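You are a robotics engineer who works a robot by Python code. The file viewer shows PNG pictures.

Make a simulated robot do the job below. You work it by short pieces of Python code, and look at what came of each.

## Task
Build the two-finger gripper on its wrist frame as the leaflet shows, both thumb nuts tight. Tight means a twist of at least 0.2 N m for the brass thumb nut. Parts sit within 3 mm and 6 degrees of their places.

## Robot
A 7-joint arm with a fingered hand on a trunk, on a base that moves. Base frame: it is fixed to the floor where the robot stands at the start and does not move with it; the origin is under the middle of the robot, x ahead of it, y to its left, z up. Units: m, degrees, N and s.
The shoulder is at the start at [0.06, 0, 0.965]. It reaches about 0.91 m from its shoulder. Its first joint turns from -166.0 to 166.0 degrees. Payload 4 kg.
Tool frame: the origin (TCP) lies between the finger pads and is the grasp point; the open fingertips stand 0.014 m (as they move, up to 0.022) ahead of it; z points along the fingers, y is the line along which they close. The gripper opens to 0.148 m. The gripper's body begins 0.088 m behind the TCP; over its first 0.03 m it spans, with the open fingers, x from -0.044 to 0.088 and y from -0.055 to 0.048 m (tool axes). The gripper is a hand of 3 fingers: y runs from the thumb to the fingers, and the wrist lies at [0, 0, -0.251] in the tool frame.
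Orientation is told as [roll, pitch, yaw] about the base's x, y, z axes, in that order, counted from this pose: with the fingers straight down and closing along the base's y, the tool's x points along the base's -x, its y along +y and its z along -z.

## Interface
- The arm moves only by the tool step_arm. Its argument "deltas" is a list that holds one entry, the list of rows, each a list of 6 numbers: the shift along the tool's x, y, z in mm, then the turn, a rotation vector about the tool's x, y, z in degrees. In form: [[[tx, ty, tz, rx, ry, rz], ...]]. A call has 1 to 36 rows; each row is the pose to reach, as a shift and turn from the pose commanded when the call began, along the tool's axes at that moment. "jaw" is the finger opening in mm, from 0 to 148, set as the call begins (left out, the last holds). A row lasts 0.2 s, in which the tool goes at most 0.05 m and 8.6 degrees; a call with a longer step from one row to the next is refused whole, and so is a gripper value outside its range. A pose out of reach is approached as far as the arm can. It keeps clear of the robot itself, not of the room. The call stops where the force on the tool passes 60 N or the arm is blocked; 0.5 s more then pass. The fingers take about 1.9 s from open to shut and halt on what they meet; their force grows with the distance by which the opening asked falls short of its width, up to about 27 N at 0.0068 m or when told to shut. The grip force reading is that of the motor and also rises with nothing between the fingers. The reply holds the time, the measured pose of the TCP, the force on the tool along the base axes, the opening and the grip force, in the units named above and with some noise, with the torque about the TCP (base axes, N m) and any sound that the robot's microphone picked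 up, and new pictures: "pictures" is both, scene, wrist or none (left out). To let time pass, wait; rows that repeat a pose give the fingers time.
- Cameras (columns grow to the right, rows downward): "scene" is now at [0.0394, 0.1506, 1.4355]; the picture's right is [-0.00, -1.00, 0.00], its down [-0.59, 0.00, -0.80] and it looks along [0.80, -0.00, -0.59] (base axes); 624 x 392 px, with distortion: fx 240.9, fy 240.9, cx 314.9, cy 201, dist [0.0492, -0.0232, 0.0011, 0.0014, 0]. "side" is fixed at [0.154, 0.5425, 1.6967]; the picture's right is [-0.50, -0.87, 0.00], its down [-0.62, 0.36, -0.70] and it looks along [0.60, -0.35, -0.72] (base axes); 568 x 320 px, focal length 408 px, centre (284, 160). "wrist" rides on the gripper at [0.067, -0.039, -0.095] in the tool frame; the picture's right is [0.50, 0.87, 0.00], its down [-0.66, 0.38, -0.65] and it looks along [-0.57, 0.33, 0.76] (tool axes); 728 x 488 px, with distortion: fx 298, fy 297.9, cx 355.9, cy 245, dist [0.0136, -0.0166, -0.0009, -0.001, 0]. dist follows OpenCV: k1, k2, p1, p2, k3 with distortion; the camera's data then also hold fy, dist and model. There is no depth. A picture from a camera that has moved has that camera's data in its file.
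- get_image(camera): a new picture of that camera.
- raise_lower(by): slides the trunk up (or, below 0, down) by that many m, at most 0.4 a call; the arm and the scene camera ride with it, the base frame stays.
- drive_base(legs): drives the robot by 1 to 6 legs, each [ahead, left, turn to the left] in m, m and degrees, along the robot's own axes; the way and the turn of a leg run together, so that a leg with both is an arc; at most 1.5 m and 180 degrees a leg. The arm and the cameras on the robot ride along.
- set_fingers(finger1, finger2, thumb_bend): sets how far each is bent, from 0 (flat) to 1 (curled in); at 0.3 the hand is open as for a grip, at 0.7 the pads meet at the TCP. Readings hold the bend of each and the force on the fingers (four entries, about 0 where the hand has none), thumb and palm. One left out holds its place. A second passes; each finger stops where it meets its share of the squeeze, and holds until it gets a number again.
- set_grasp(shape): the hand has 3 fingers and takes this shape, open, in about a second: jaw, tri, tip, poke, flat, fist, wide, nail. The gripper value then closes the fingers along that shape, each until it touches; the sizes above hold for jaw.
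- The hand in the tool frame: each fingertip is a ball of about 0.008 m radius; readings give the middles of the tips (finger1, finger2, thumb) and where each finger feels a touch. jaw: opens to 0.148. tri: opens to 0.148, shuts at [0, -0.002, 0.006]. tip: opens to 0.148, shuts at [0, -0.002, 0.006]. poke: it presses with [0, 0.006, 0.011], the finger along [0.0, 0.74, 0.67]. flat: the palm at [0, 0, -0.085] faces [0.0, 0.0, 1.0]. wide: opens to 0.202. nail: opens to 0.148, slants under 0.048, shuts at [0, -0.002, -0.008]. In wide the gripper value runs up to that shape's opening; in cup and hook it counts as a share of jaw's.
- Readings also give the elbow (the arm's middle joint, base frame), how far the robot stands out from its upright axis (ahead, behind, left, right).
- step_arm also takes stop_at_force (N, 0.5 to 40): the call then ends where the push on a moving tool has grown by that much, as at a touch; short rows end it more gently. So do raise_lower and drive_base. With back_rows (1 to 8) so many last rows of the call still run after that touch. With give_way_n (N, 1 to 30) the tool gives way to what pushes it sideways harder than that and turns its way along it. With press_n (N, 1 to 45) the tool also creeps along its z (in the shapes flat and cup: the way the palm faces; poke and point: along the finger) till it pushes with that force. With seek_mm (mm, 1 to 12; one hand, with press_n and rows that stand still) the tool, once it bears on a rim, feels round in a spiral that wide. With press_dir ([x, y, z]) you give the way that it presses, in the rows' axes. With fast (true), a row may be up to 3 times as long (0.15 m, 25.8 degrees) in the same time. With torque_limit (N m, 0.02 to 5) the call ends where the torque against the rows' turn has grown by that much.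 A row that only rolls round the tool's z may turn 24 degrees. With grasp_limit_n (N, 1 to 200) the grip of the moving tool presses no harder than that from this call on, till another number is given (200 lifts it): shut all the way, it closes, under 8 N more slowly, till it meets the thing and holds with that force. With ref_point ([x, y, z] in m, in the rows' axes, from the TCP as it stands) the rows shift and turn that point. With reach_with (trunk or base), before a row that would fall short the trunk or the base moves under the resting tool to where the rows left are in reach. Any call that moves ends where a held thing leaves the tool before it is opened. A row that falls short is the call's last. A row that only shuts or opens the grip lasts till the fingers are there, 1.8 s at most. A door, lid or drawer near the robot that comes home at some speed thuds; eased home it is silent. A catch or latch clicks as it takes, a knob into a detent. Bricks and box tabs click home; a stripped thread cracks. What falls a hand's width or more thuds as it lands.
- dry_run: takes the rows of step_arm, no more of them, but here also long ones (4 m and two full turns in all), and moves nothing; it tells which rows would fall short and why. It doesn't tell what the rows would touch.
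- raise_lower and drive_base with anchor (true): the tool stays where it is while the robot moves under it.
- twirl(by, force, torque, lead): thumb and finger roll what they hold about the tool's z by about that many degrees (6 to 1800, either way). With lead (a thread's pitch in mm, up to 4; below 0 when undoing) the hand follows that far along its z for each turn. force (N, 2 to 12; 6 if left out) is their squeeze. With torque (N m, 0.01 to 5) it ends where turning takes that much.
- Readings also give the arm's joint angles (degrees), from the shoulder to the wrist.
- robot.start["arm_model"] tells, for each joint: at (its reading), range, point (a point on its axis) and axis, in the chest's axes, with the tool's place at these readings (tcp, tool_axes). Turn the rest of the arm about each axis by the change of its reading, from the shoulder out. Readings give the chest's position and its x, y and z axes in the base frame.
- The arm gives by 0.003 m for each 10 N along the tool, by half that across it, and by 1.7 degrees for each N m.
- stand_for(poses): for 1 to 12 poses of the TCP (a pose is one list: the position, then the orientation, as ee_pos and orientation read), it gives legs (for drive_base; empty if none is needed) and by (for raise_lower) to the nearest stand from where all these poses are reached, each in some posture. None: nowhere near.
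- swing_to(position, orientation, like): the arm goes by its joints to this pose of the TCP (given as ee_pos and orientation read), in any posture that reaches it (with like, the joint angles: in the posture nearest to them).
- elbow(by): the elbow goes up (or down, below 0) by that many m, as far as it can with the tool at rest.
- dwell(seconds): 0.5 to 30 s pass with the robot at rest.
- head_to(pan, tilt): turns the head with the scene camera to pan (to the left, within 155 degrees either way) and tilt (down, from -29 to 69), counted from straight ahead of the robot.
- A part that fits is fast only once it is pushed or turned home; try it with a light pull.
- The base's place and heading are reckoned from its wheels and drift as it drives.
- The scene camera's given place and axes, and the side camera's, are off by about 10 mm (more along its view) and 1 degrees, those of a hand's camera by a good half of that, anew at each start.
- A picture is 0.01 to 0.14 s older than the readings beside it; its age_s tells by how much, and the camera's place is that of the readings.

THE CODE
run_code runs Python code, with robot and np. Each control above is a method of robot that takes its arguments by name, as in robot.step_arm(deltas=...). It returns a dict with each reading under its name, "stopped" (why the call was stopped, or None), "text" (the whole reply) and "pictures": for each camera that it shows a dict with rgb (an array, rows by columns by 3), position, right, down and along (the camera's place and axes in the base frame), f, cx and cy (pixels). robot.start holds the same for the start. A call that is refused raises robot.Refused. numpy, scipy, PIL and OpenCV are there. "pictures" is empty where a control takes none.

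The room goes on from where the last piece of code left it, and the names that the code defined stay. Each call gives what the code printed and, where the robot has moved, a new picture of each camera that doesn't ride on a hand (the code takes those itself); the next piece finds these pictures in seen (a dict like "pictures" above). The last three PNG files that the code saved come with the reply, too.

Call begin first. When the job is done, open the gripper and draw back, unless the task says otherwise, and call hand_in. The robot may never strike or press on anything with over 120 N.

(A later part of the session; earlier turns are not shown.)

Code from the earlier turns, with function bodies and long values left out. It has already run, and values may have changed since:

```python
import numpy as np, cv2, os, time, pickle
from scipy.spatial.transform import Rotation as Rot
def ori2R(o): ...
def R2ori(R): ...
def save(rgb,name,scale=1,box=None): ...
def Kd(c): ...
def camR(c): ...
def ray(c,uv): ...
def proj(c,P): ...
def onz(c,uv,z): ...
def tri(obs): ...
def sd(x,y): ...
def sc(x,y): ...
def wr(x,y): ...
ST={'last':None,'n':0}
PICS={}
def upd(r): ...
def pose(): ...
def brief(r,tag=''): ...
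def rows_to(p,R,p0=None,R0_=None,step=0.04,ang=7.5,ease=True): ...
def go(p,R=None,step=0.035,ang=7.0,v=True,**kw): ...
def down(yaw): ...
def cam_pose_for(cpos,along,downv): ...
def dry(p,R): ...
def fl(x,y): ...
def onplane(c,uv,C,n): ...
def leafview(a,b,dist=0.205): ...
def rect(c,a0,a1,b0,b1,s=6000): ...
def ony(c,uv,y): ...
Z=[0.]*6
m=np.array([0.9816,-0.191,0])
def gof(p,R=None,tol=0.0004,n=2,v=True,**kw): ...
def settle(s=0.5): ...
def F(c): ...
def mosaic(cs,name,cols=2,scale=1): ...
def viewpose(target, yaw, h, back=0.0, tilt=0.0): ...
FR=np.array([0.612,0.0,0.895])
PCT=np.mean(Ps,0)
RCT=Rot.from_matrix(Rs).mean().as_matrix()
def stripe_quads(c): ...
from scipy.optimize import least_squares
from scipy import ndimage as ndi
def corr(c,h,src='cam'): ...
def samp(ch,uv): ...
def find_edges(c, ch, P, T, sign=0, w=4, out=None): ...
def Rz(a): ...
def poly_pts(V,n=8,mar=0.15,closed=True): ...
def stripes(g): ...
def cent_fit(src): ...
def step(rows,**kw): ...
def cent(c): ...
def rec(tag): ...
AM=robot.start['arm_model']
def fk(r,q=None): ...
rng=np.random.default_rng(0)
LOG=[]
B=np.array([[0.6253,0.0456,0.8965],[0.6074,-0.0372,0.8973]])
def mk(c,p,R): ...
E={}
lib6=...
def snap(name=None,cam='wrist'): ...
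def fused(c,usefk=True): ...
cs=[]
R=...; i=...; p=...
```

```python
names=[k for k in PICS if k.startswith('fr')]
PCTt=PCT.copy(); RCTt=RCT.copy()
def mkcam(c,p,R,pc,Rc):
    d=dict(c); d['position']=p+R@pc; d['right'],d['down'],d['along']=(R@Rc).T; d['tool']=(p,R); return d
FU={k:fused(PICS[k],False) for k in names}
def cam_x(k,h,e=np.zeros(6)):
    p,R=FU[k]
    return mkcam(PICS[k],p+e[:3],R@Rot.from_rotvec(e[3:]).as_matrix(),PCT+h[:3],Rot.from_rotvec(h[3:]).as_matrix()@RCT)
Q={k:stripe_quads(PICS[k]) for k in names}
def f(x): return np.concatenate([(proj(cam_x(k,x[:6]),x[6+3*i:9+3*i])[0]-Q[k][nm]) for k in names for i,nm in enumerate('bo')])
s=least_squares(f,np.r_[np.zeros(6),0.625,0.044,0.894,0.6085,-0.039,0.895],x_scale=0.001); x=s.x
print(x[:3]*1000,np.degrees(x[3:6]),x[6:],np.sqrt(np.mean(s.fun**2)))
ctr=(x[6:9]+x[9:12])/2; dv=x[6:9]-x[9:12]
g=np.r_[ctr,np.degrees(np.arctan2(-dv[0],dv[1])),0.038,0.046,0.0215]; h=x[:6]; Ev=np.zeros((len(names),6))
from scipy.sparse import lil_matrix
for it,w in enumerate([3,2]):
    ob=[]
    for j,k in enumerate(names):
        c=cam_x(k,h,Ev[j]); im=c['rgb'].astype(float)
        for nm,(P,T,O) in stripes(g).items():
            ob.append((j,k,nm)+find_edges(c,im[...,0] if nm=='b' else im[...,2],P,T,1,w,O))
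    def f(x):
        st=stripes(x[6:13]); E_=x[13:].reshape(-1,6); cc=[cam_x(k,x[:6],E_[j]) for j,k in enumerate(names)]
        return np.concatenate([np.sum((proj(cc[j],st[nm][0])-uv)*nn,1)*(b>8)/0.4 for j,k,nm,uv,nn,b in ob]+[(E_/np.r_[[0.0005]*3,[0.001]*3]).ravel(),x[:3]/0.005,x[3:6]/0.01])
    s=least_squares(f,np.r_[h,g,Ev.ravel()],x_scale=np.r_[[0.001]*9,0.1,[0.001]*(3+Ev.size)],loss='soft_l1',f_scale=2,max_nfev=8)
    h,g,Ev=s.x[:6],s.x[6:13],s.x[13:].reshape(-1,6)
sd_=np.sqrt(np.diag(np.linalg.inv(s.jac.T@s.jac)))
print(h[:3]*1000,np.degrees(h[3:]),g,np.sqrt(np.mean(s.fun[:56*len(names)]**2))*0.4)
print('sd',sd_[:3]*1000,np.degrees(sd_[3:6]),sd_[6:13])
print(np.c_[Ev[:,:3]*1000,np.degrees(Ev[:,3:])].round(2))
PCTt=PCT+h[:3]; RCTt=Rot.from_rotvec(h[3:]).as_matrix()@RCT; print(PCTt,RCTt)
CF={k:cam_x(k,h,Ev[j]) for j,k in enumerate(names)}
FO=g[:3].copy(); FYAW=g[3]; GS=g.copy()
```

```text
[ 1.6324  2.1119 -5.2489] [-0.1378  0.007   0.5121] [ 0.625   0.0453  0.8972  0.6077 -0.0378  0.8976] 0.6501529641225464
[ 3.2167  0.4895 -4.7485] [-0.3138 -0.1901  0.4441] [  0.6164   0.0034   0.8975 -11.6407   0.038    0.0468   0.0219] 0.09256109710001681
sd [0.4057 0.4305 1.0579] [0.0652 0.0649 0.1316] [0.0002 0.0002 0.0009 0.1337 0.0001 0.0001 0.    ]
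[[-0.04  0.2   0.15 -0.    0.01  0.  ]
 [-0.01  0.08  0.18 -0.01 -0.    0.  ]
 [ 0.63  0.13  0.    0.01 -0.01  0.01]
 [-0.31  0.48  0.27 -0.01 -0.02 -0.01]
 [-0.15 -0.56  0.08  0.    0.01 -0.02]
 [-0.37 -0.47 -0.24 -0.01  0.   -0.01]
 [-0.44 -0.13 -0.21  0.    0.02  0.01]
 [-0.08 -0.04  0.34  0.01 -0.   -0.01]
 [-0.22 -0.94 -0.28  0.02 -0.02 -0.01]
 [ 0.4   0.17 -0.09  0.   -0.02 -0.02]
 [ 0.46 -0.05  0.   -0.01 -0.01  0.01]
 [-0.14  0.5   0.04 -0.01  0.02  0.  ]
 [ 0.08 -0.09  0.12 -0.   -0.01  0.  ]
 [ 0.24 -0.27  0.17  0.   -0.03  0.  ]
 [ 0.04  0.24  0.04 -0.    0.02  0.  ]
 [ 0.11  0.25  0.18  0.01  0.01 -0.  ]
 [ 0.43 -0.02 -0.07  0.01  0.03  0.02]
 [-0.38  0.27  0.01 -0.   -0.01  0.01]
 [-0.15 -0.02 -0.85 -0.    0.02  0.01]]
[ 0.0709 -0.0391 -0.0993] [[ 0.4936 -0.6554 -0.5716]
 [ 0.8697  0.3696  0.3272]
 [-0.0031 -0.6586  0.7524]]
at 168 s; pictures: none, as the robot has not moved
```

```python
lib7=r'''
def mkcam(c,p,R,pc,Rc):
    d=dict(c); d['position']=p+R@pc; d['right'],d['down'],d['along']=(R@Rc).T; d['tool']=(p,R); return d
def cam(c):
    if isinstance(c,str): c=PICS[c]
    p,R=fused(c); return mkcam(c,p,R,PCTt,RCTt)
def toolcam(c):
    if isinstance(c,str): c=PICS[c]
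    return mkcam(c,np.zeros(3),np.eye(3),PCTt,RCTt)
def look(name=None,s=0.5):
    settle(s); return cam(snap(name))
def planeview(c,o,ex,ey,xr,yr,s=10,grid=10):
    # picture of the plane o+x*ex+y*ey (mm); x to the right, y up
    X,Y=np.meshgrid(np.arange(xr[0]*s,xr[1]*s)/s,np.arange(yr[1]*s,yr[0]*s,-1)/s)
    P=np.array(o)+X[...,None]*np.array(ex)/1000+Y[...,None]*np.array(ey)/1000
    uv=proj(c,P.reshape(-1,3)).reshape(X.shape+(2,)).astype(np.float32)
    im=cv2.remap(np.ascontiguousarray(c['rgb']),uv[...,0],uv[...,1],cv2.INTER_CUBIC)
    if grid:
        ov=im.copy()
        for x in range(int(np.ceil(xr[0]/grid))*grid,xr[1],grid):
            px=int((x-xr[0])*s); cv2.line(ov,(px,0),(px,im.shape[0]),(255,0,0) if x==0 else (255,255,0),1)
        for y in range(int(np.ceil(yr[0]/grid))*grid,yr[1],grid):
            py=int((yr[1]-y)*s); cv2.line(ov,(0,py),(im.shape[1],py),(255,0,0) if y==0 else (255,255,0),1)
        im=cv2.addWeighted(im,0.6,ov,0.4,0)
        for x in range(int(np.ceil(xr[0]/grid))*grid,xr[1],grid): cv2.putText(im,str(x),(int((x-xr[0])*s)+2,12),0,0.4,(255,255,255),1)
        for y in range(int(np.ceil(yr[0]/grid))*grid,yr[1],grid): cv2.putText(im,str(y),(2,int((yr[1]-y)*s)-2),0,0.4,(255,255,255),1)
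    return im
def crop(c,P,half=60,s=6,lines=(),gamma=1.0,dots=()):
    # upright (flipped) crop round the 3D point P; returns image and a function from crop px to picture px
    uv=proj(c,P)[0] if len(P)==3 else np.array(P,float)
    hx,hy=(half,half) if np.isscalar(half) else half
    u0,v0=round(uv[0])+hx,round(uv[1])+hy
    X,Y=np.meshgrid(np.arange(2*hx*s),np.arange(2*hy*s))
    im=cv2.remap(np.ascontiguousarray(c['rgb']),(u0-X/s).astype(np.float32),(v0-Y/s).astype(np.float32),cv2.INTER_CUBIC)
    if gamma!=1: im=(255*(im/255.)**gamma).astype(np.uint8)
    for L in lines:
        col=(255,0,0)
        if isinstance(L,tuple): L,col=L
        q=proj(c,L); q=np.c_[(u0-q[:,0])*s,(v0-q[:,1])*s]
        cv2.polylines(im,[np.round(q*16).astype(np.int32)],False,col,1,cv2.LINE_AA,4)
    for D in dots:
        q=proj(c,D)[0]; cv2.circle(im,(int(round((u0-q[0])*s)),int(round((v0-q[1])*s))),2,(0,255,0),-1)
    return im,(lambda x,y:(u0-x/s,v0-y/s))
def circ(o,r,R=np.eye(3),n=48):
    a=np.linspace(0,2*np.pi,n+1); return np.array(o)+np.c_[r*np.cos(a),r*np.sin(a),0*a]@R.T
def rectl(o,R,x0,x1,y0,y1,z):
    return np.array(o)+np.array([[x0,y0,z],[x1,y0,z],[x1,y1,z],[x0,y1,z],[x0,y0,z]])/1000@R.T
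def boxl(o,R,x0,x1,y0,y1,z0,z1):
    a,b=rectl(o,R,x0,x1,y0,y1,z0),rectl(o,R,x0,x1,y0,y1,z1)
    return [a,b]+[np.array([a[i],b[i]]) for i in range(4)]
'''
open('lib7.py','w').write(lib7); exec(lib7)
RF=Rz(FYAW)
def FP(x,y,z): return FO+RF@np.array([x,y,z])/1000
ims=[];maps={}
for k in ['fr8','fr12','fr5','fr2']:
    im,mp=crop(CF[k],FP(0,0,20),(90,90),4); ims.append(im); maps[k]=mp
mosaic(ims,'a.png')
mosaic([planeview(CF[k],FP(0,0,6),-RF[:,1],RF[:,0],(-40,40),(-40,40),9) for k in ['fr8','fr12','fr2','fr18']],'b.png')
```

```text
at 168 s; pictures: a.png, b.png
```

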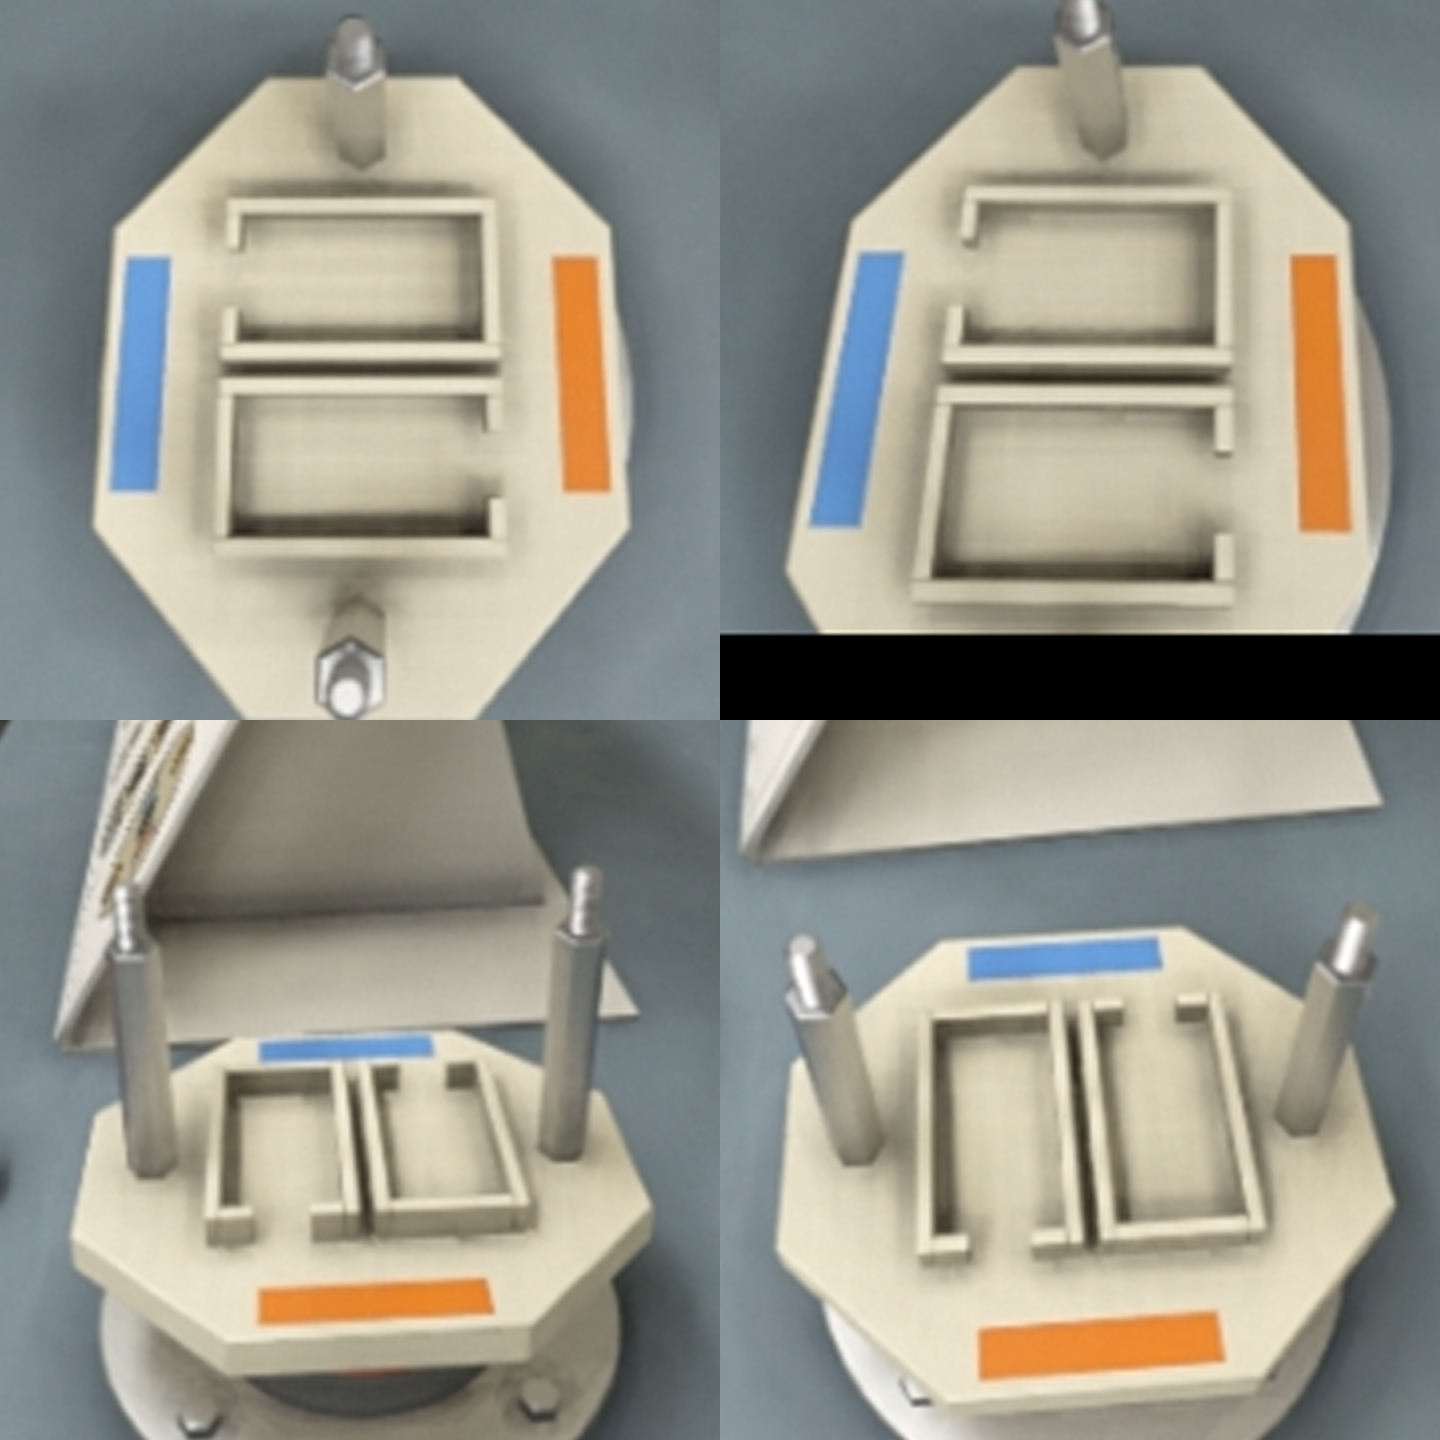

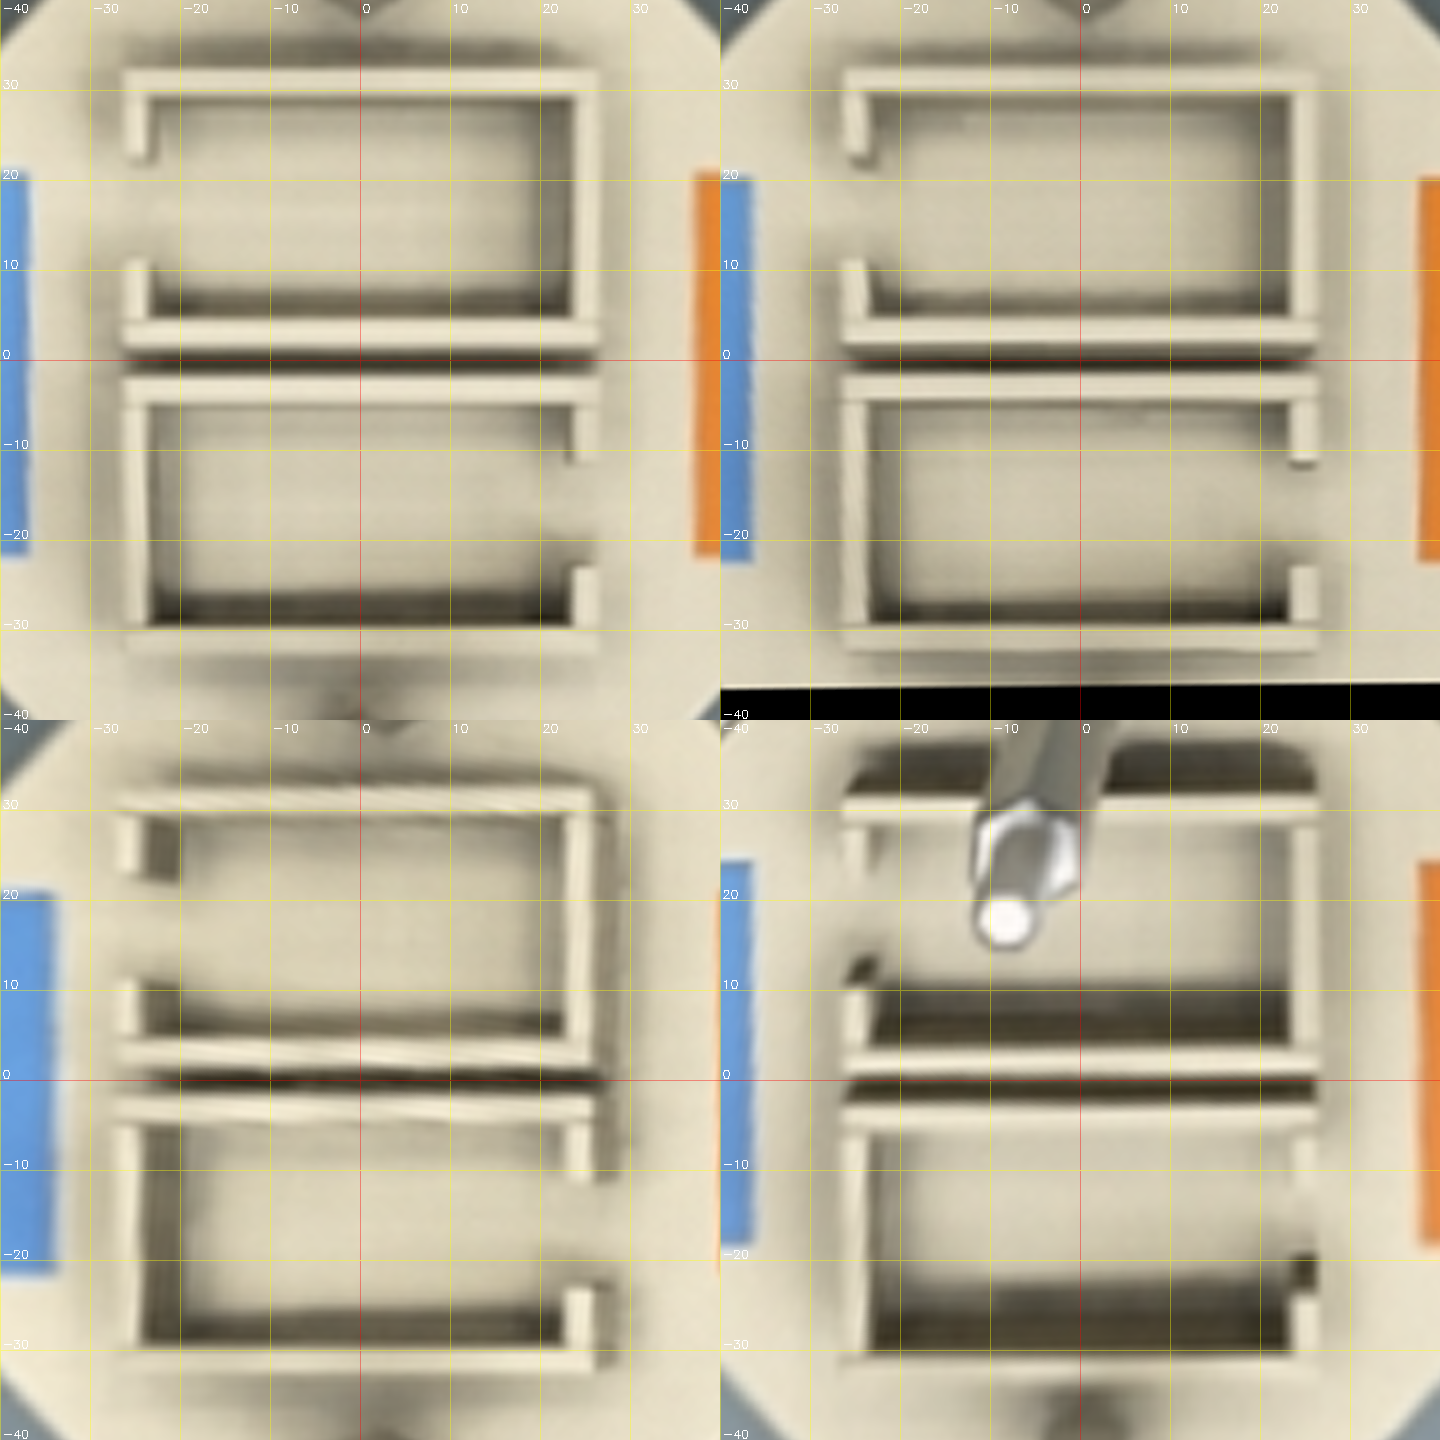

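```python
def toF(P): return RF.T@(np.array(P)-FO)*1000
near=[(CF['fr8'],maps['fr8'](347,695)),(CF['fr5'],maps['fr5'](127,882-720)),(CF['fr2'],maps['fr2'](803-720,944-720))]
far=[(CF['fr8'],maps['fr8'](354,30)),(CF['fr5'],maps['fr5'](586,872-720)),(CF['fr2'],maps['fr2'](1362-720,911-720))]
for o in (near,far): P,e=tri(o); print(toF(P),e)
def hexl(x,z,r=5): return np.array([FP(x+r*np.cos(a),r*np.sin(a),z) for a in np.radians(np.arange(0,361,60))])
L=[]
for x in(-45,45): L+=[hexl(x,0),hexl(x,54),circ(FP(x,0,66),0.0025)]
for x in(-17,17): L+=[rectl(FO,RF,x-12.5,x+12.5,-23.5,23.5,7)]
octv=[(60,20),(28,50),(-28,50),(-60,20),(-60,-20),(-28,-50),(28,-50),(60,-20),(60,20)]
L.append(np.array([FP(x,y,0) for x,y in octv]))
mosaic([crop(CF[k],FP(0,0,30),(90,90),4,L)[0] for k in ['fr5','fr2','fr0','fr19']],'a.png')
go([0.66,-0.05,1.10],down(-200),v=False); go([0.72,-0.06,1.10],down(-120),v=False); go([0.78,-0.04,1.05],down(-41),v=False)
p,R=viewpose([0.94,0,0.87],-41,0.10,0.085,8); print(dry(p,R)); go(p,R)
c=look('sv1a'); save(F(c),'b.png',2); print(ST['last']['joint angles'])
```

```text
[-44.8778   0.1365  68.4284] [0.0, 0.1, 0.1]
[44.7842  0.0554 67.9995] [0.2, 0.3, 0.4]
every row is in reach
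fingertips at the last pose, as now bent (base frame): [[0.831, 0.093, 0.958], [0.937, 0.001, 0.975], [0.804, -0.046, 0.958]]
go time_s=177.2 ee_pos=[0.858, 0.0161, 0.9707] orientation=[4.1, -6.7, -41.1] ft_force=[-0.1, 0.0, 0.4] moment=[-0.01, 0.0, 0.0] grip_width=0.1478 grip_force=0.0 stopped=None
[8.3, 53.2, 40.2, 68.8, -38.1, 62.4, -26.7]
at 178 s; pictures: scene, side, a.png, b.png
```

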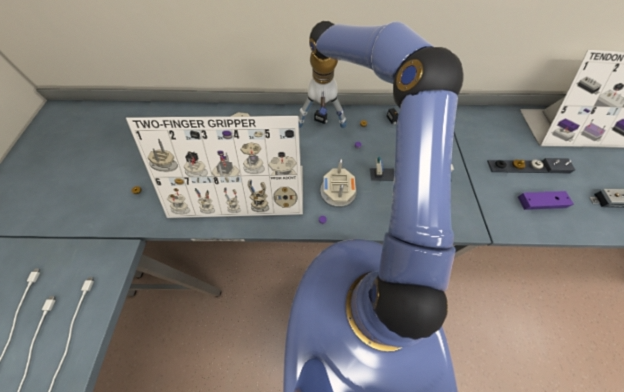

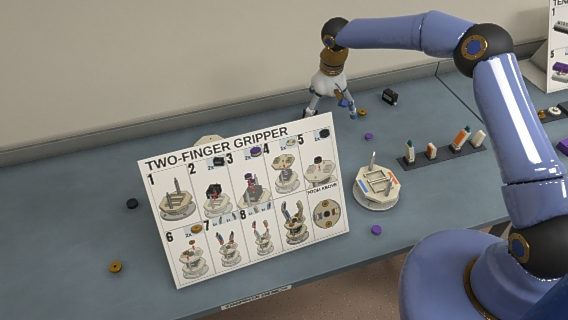

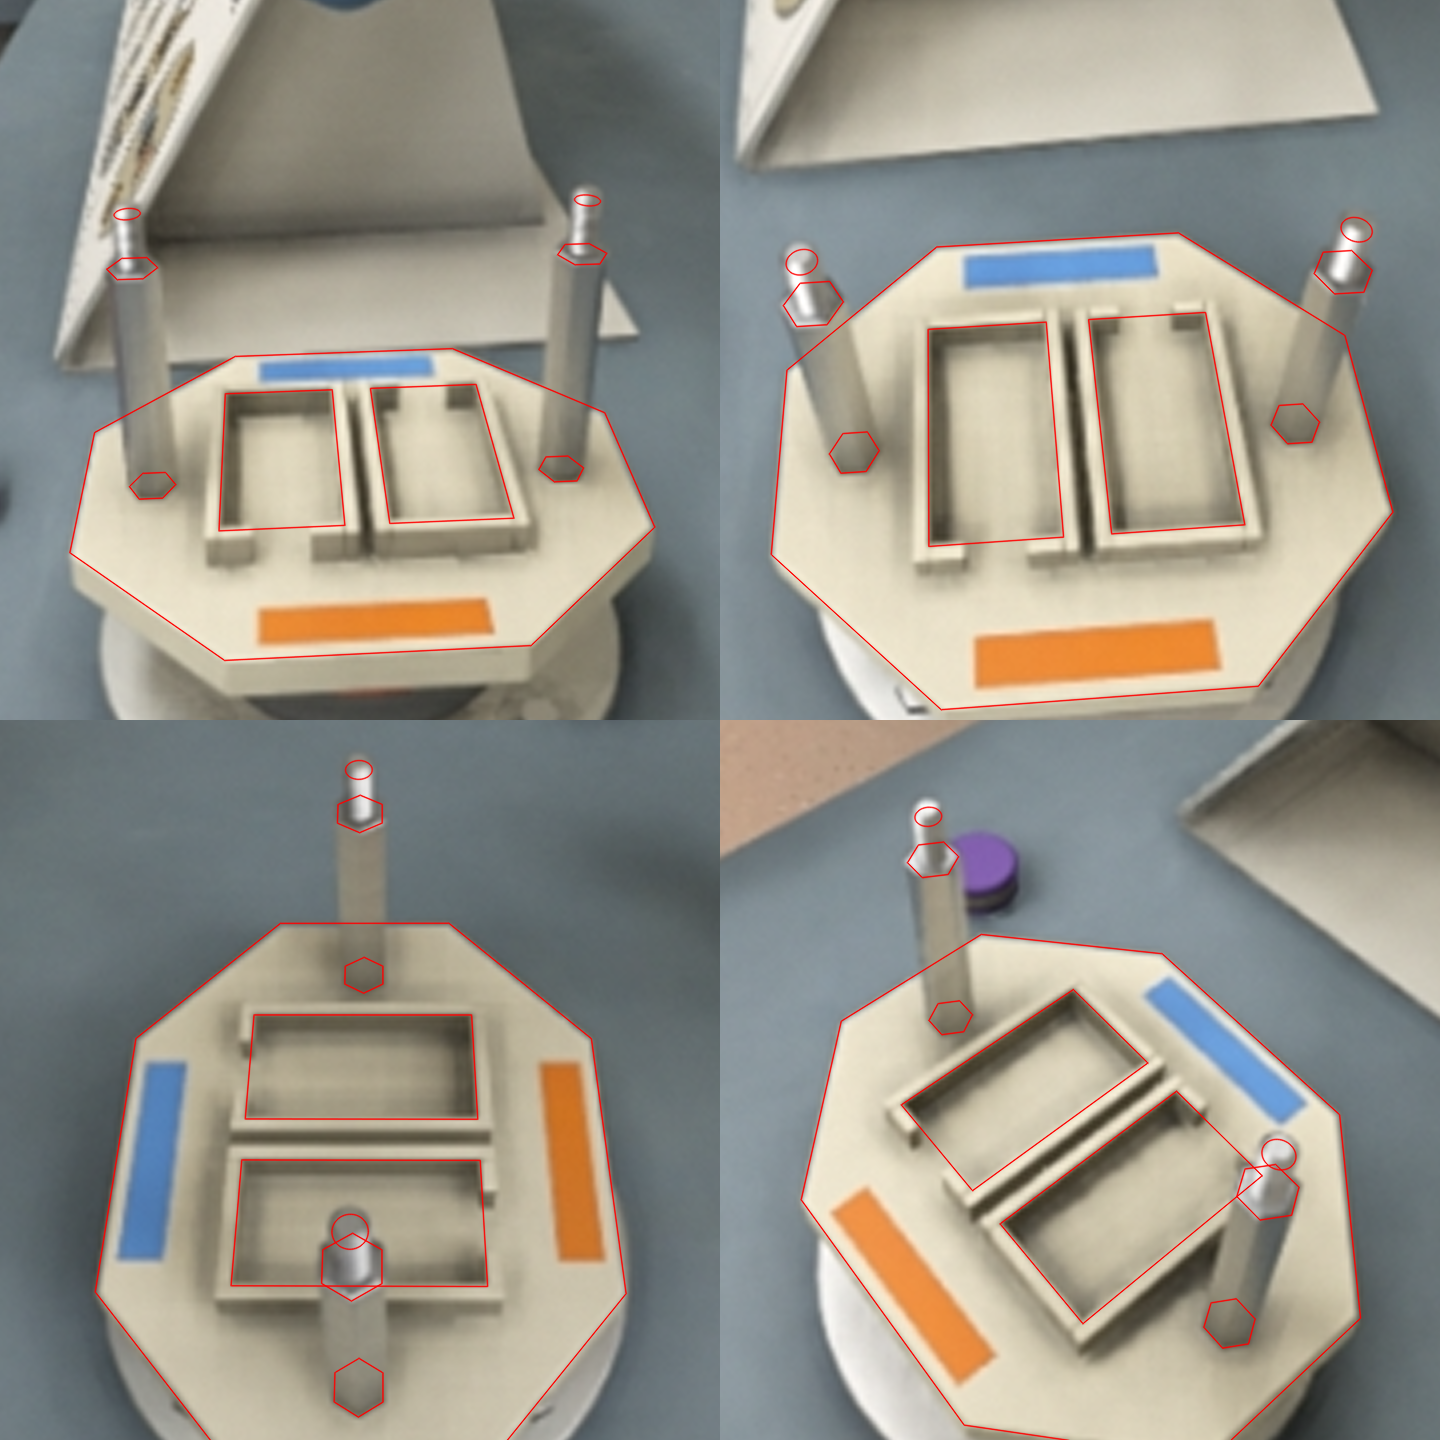

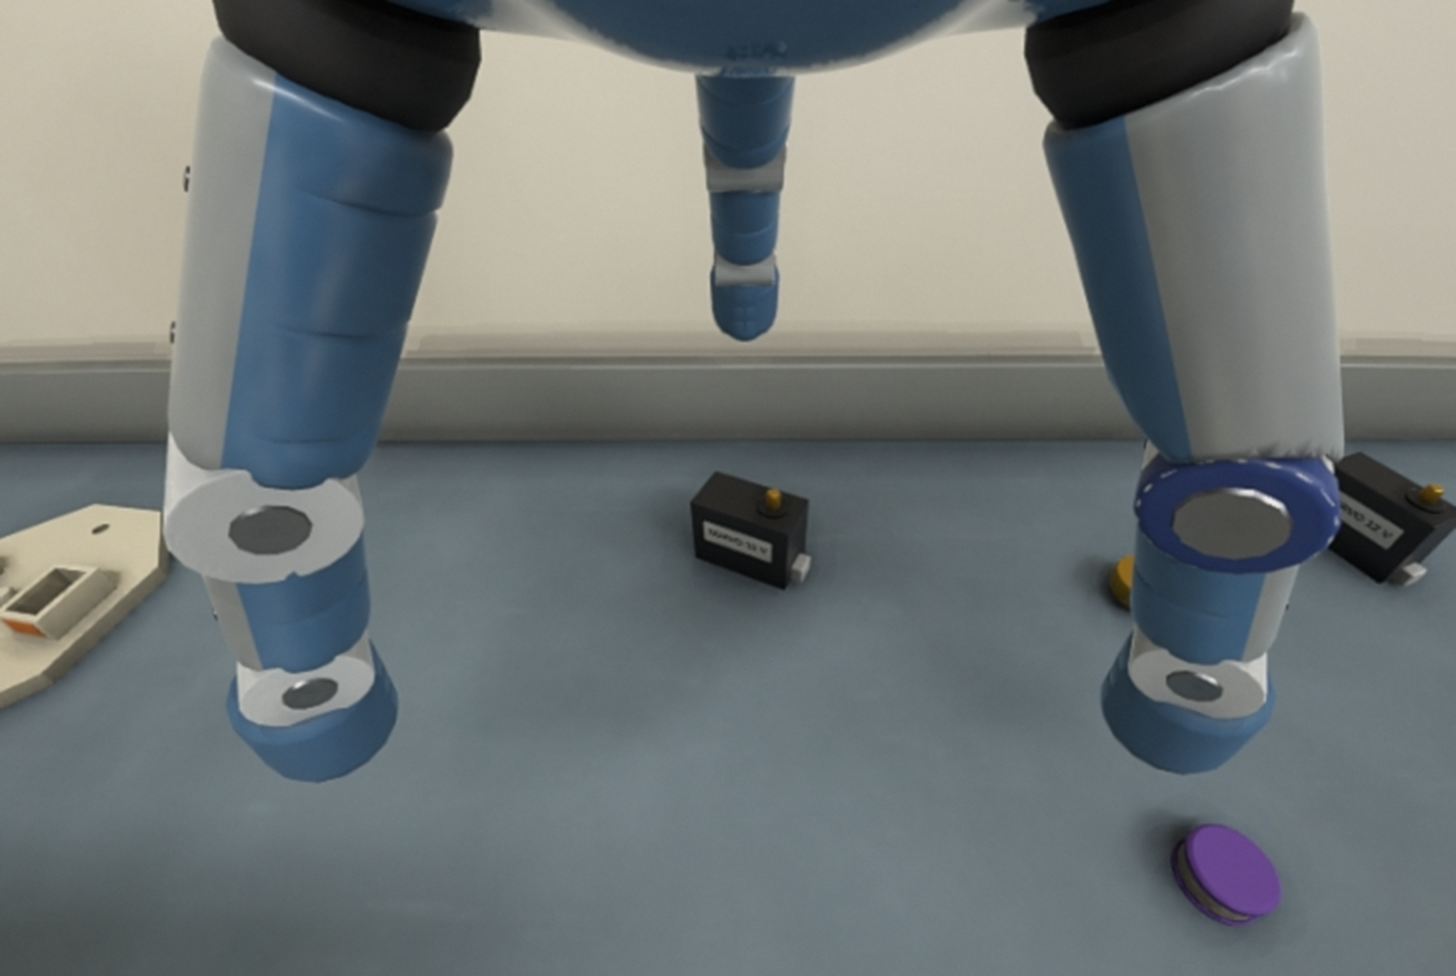

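```python
def tiltR(yaw,tilt,az=-11.5):
    a=np.radians(az); f=np.array([np.cos(a),np.sin(a),0])
    return Rot.from_rotvec(np.cross([0,0,-1],f)*np.radians(tilt)).as_matrix()@down(yaw)
S1=np.array([0.94,0.0,0.87])
step([Z],jaw=100)
for nm,yaw,p in [('sv1b',-41,[0.905,0.005,0.93]),('sv1c',15,[0.915,-0.015,0.93]),('sv1d',-100,[0.915,0.025,0.93])]:
    R=tiltR(yaw,10); t_=dry(p,R)
    if not t_.startswith('every'): print(nm,t_); continue
    go(p,R,v=False); look(nm); print(ST['last']['joint angles'])
ims=[]
for k in ['sv1a','sv1b','sv1c','sv1d']:
    im,maps[k]=crop(cam(k),S1,72,5,gamma=0.6); ims.append(im)
mosaic(ims,'a.png')
```

```text
[4.1, 63.2, 37.6, 55.0, -40.1, 62.5, -30.6]
[6.9, 67.9, 46.5, 49.5, -49.2, 67.6, -86.6]
[-2.2, 63.7, 29.0, 49.6, -31.8, 62.8, 25.4]
at 188 s; pictures: scene, side, a.png
```

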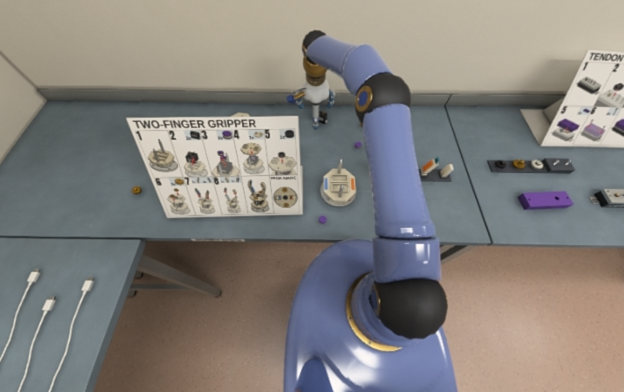

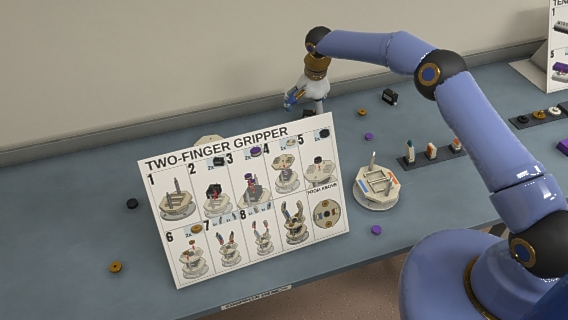

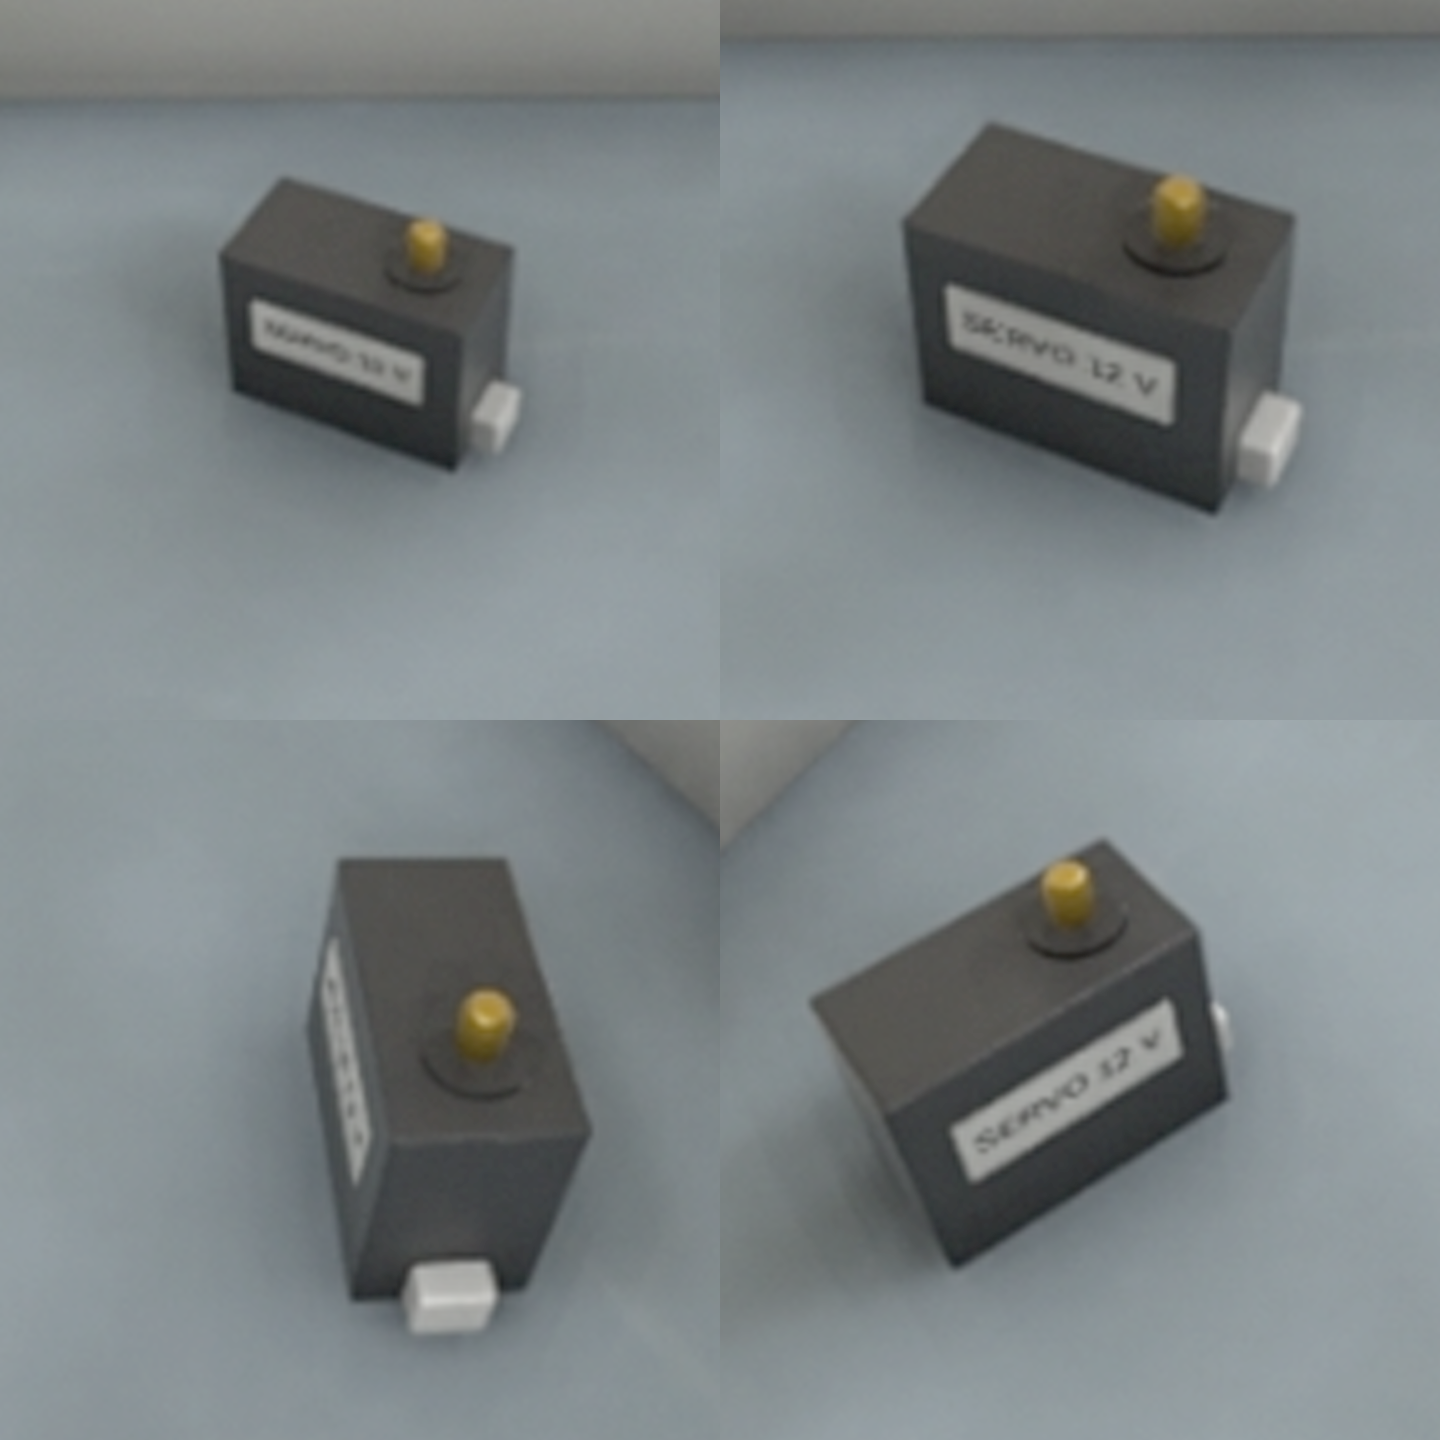

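```python
def mp(k,x,y): return maps[k](x%720,y%720)
obs={'sv1a':{(-1,-1,1):(222,255),(-1,1,1):(285,177),(1,1,1):(514,248),(1,-1,1):(461,332),(-1,-1,0):(233,390),(1,-1,0):(456,471)},
'sv1b':{(-1,-1,1):(903,222),(-1,1,1):(992,121),(1,1,1):(1296,215),(1,-1,1):(1229,330),(-1,-1,0):(924,404),(1,-1,0):(1217,516)},
'sv1c':{(-1,-1,1):(339,858),(-1,1,1):(506,858),(1,1,1):(592,1134),(1,-1,1):(386,1145),(1,-1,0):(351,1301),(1,1,0):(525,1290),(-1,-1,0):(307,1030)},
'sv1d':{(-1,-1,1):(891,1113),(-1,1,1):(809,1000),(1,1,1):(1104,838),(1,-1,1):(1198,926),(-1,-1,0):(955,1270),(1,-1,0):(1229,1097)}}
CS={k:cam(k) for k in obs}
def f(x):
    o=x[:3];R=Rz(x[3]);return np.concatenate([proj(CS[k],o+R@(np.array(s)*[x[4]/2,x[5]/2,x[6]]))[0]-mp(k,*uv) for k in obs for s,uv in obs[k].items()])
s=least_squares(f,[0.94,0,0.85,-120,0.046,0.024,0.034]); print(s.x,np.sqrt(np.mean(s.fun**2)))
SV1=s.x.copy()
def toS(P): return Rz(SV1[3]).T@(P-SV1[:3])*1000
for nm,d in dict(shaft=dict(a=(427,228),b=(1180,188),c=(486,1010),d=(1066,878)),TL=dict(a=(251,297),b=(945,283),d=(950,1126)),TR=dict(a=(425,355),b=(1176,363),d=(1172,997)),BR=dict(a=(424,406),b=(1174,428),d=(1185,1053)),BL=dict(a=(251,346),b=(948,346),d=(971,1184)),plug=dict(a=(499,455),b=(1272,488),c=(413,1334))).items():
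    P,e=tri([(CS['sv1'+k],mp('sv1'+k,*v)) for k,v in d.items()]); print(nm,toS(P),e)
for tl in [0,3,5,8]:
    print(tl,dry([SV1[0],SV1[1],0.88],tiltR(-41,tl,0))[:140])
```

```text
[   0.9494   -0.0042    0.851  -127.2883    0.0446    0.0231    0.0346] 0.5881759947546712
shaft [10.6692 -0.2319 43.4732] [0.9, 0.6, 0.5, 0.3]
TL [-16.3672 -12.5599  27.634 ] [0.8, 0.7, 0.2]
TR [ 15.9881 -12.6375  27.7538] [0.7, 0.6, 0.2]
BR [ 16.24   -12.7829  16.0307] [0.6, 0.6, 0.1]
BL [-16.6465 -13.001   16.0892] [0.9, 0.8, 0.2]
plug [27.4594 -4.4163  0.3075] [0.5, 0.5, 0.2]
0 would fall short: row 1 (row 1: the arm is stretched; short by 0.034 m and 29.0 degrees; no clear posture reaches the last pose from here; i
3 would fall short: row 1 (row 1: the arm is stretched; short by 0.027 m and 23.0 degrees; no clear posture reaches the last pose from here; i
5 would fall short: row 1 (row 1: the arm is stretched; short by 0.02 m and 17.0 degrees; no clear posture reaches the last pose from here; it
8 would fall short: row 1 (row 1: the arm is stretched; short by 0.007 m and 6.0 degrees; no clear posture reaches the last pose from here; it
at 188 s; pictures: scene, side
```

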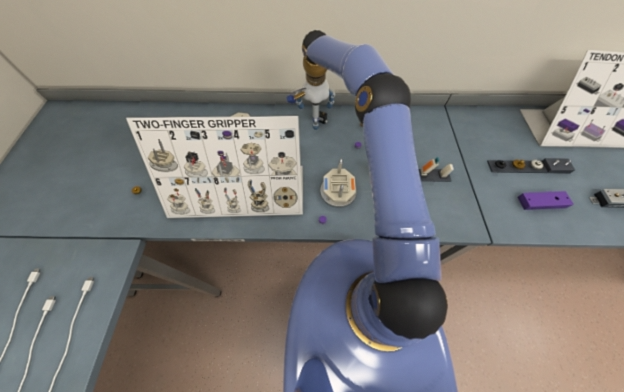

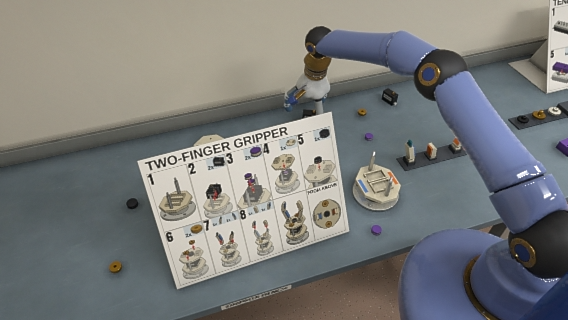

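```python
go([0.87,0.01,0.97],tiltR(-67,10),v=False)
def tips(r=None):
    r=r or ST['last']; T=np.array(r['fingertips'])*1000
    return ' '.join(f"(r{np.hypot(*t[:2]):.1f} a{np.degrees(np.arctan2(t[1],t[0])):.0f} z{t[2]:.1f})" for t in T)
def fing(**kw):
    r=upd(robot.set_fingers(**kw)); print(kw,r['bend'],tips(r),r['finger forces'],r['grip_width'],r['grip_force'],r['stopped']); return r
for b,b2 in [(0.45,0.3),(0.5,0.2),(0.55,0.1),(0.6,0.0),(0.65,0.4)]:
    fing(finger1=b,thumb_bend=b,finger2=b2)
r=step([Z],jaw=100); print(tips())
```

```text
{'finger1': 0.45, 'thumb_bend': 0.45, 'finger2': 0.3} [0.45, 0.3, 0.44] (r54.1 a31 z5.9) (r80.7 a150 z6.5) (r53.8 a-90 z6.8) [0.1, 0.0, 0.0, 0.1, 0.0, 0.1] 0.0794 0.1 None
{'finger1': 0.5, 'thumb_bend': 0.5, 'finger2': 0.2} [0.5, 0.2, 0.49] (r46.1 a30 z5.8) (r93.7 a150 z0.4) (r45.9 a-90 z5.2) [0.0, 0.1, 0.0, 0.0, 0.0, 0.0] 0.064 0.2 None
{'finger1': 0.55, 'thumb_bend': 0.55, 'finger2': 0.1} [0.55, 0.1, 0.55] (r35.9 a29 z6.4) (r103.9 a150 z-7.6) (r36.3 a-90 z5.2) [0.0, 0.0, 0.1, 0.0, 0.0, 0.0] 0.0472 0.2 None
{'finger1': 0.6, 'thumb_bend': 0.6, 'finger2': 0.0} [0.6, 0.04, 0.6] (r26.3 a30 z6.2) (r110.3 a151 z-13.0) (r26.1 a-89 z6.8) [0.0, 0.0, 0.1, 0.1, 0.0, 0.1] 0.0306 0.0 None
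{'finger1': 0.65, 'thumb_bend': 0.65, 'finger2': 0.4} [0.65, 0.34, 0.65] (r17.3 a30 z6.4) (r74.4 a150 z6.6) (r16.3 a-90 z6.2) [0.0, 0.0, 0.1, 0.0, 0.1, 0.0] 0.0145 0.0 None
(r51.4 a30 z6.1) (r52.3 a150 z6.4) (r53.3 a-91 z5.8)
at 195 s; pictures: scene, side
```

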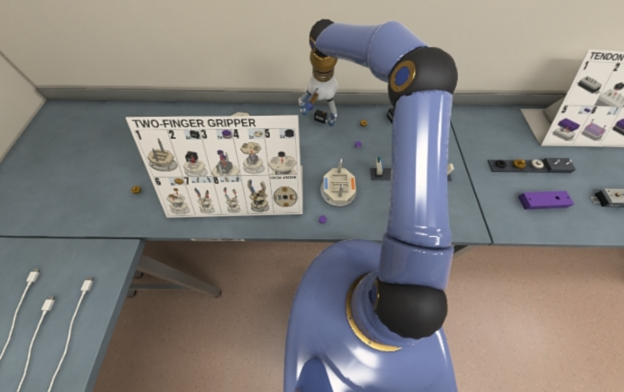

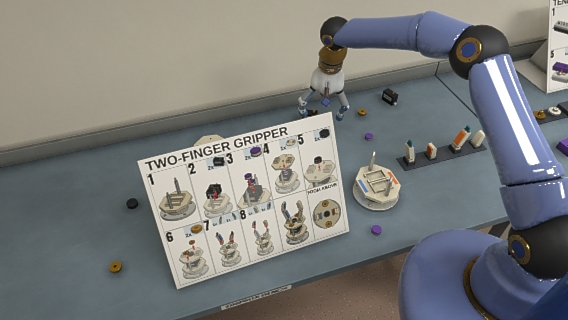

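```python
def Mtool(r): return np.array([r/2*0.866,-r/2*0.5,6.0])/1000
def servo_lines(o,R,col=(255,0,0)):
    return [(l,col) for l in boxl(o,R,-22.5,22.5,-12,12,0,35)+[circ(o+R@np.array([0.011,0,0.0435]),0.003,R)]]
TZ=0.8505
az=SV1[3]+90
for tl in [18,20,22,25]:
    R=tiltR(az-30,tl,az); p=np.array([SV1[0],SV1[1],TZ+0.024])-R@Mtool(35.2); print(tl,p,dry(p,R)[:100], '|', dry(p+[0,0,0.05],R)[:60])
```

```text
18 [ 0.9612 -0.0133  0.8856] every row is in reach
fingertips at the last pose, as now bent (base frame): [[0.971, 0.04, 0.872],  | every row is in reach
fingertips at the last pose, as now be
20 [ 0.9609 -0.013   0.8862] every row is in reach
fingertips at the last pose, as now bent (base frame): [[0.972, 0.04, 0.872],  | every row is in reach
fingertips at the last pose, as now be
22 [ 0.9606 -0.0128  0.8867] every row is in reach
fingertips at the last pose, as now bent (base frame): [[0.972, 0.04, 0.872],  | every row is in reach
fingertips at the last pose, as now be
25 [ 0.9601 -0.0124  0.8874] every row is in reach
fingertips at the last pose, as now bent (base frame): [[0.972, 0.04, 0.871],  | every row is in reach
fingertips at the last pose, as now be
at 195 s; pictures: scene, side
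```

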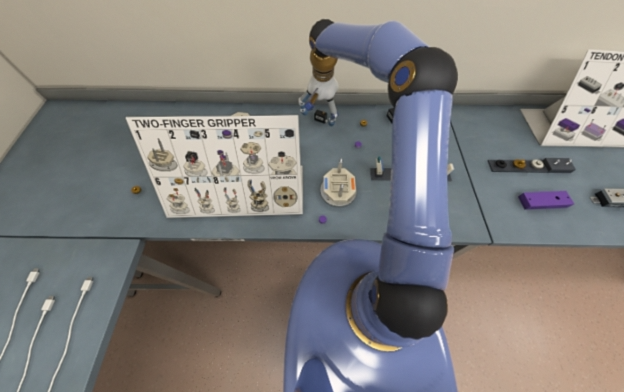

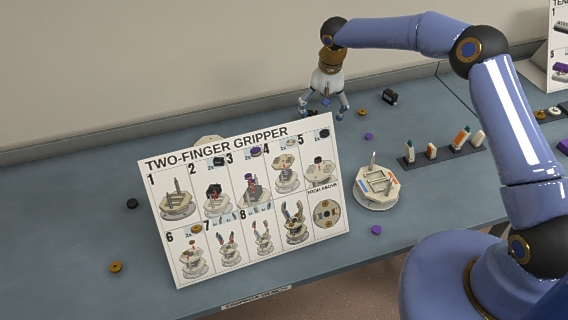

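```python
c=cam('sv1a'); print('back rail',[onz(c,fl(x,441),TZ)@m for x in (450,750,1050)], 'servo',SV1[:3]@m)
fing(finger1=0.49,thumb_bend=0.49,finger2=0.56)
R=tiltR(az-30,20,az); pg=np.array([SV1[0],SV1[1],TZ+0.024])-R@Mtool(35.2)
gof(pg+[0,0,0.05],R)
c=look('sv1e'); print(ST['last']['joint angles'])
gof(pg,R,stop_at_force=5)
c2=look('sv1f')
L=servo_lines(np.array([SV1[0],SV1[1],TZ]),Rz(SV1[3]))
mosaic([crop(x,S1,(120,90),3,L,0.7)[0] for x in (c,c2)],'a.png')
```

```text
back rail [np.float64(1.025171652534091), np.float64(1.0227851685491816), np.float64(1.0204996509398756)] servo 0.9327242410493023
{'finger1': 0.49, 'thumb_bend': 0.49, 'finger2': 0.56} [0.49, 0.56, 0.49] (r47.3 a30 z6.1) (r33.8 a151 z6.9) (r46.3 a-90 z5.5) [0.0, 0.0, 0.1, 0.0, 0.0, 0.0] 0.0667 0.1 None
gof time_s=198.9 ee_pos=[0.962, -0.0133, 0.9386] orientation=[10.5, -17.5, -68.6] ft_force=[1.1, -0.8, 0.4] moment=[0.01, -0.01, 0.03] grip_width=0.0664 grip_force=0.1 stopped=None
[-5.7, 69.9, 29.1, 36.4, -44.4, 65.1, -6.0]
gof time_s=203.1 ee_pos=[0.9609, -0.0128, 0.8869] orientation=[10.2, -17.2, -68.6] ft_force=[-0.4, 0.3, -0.5] moment=[-0.04, -0.02, 0.04] grip_width=0.0664 grip_force=0.0 stopped=None
at 204 s; pictures: scene, side, a.png
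```

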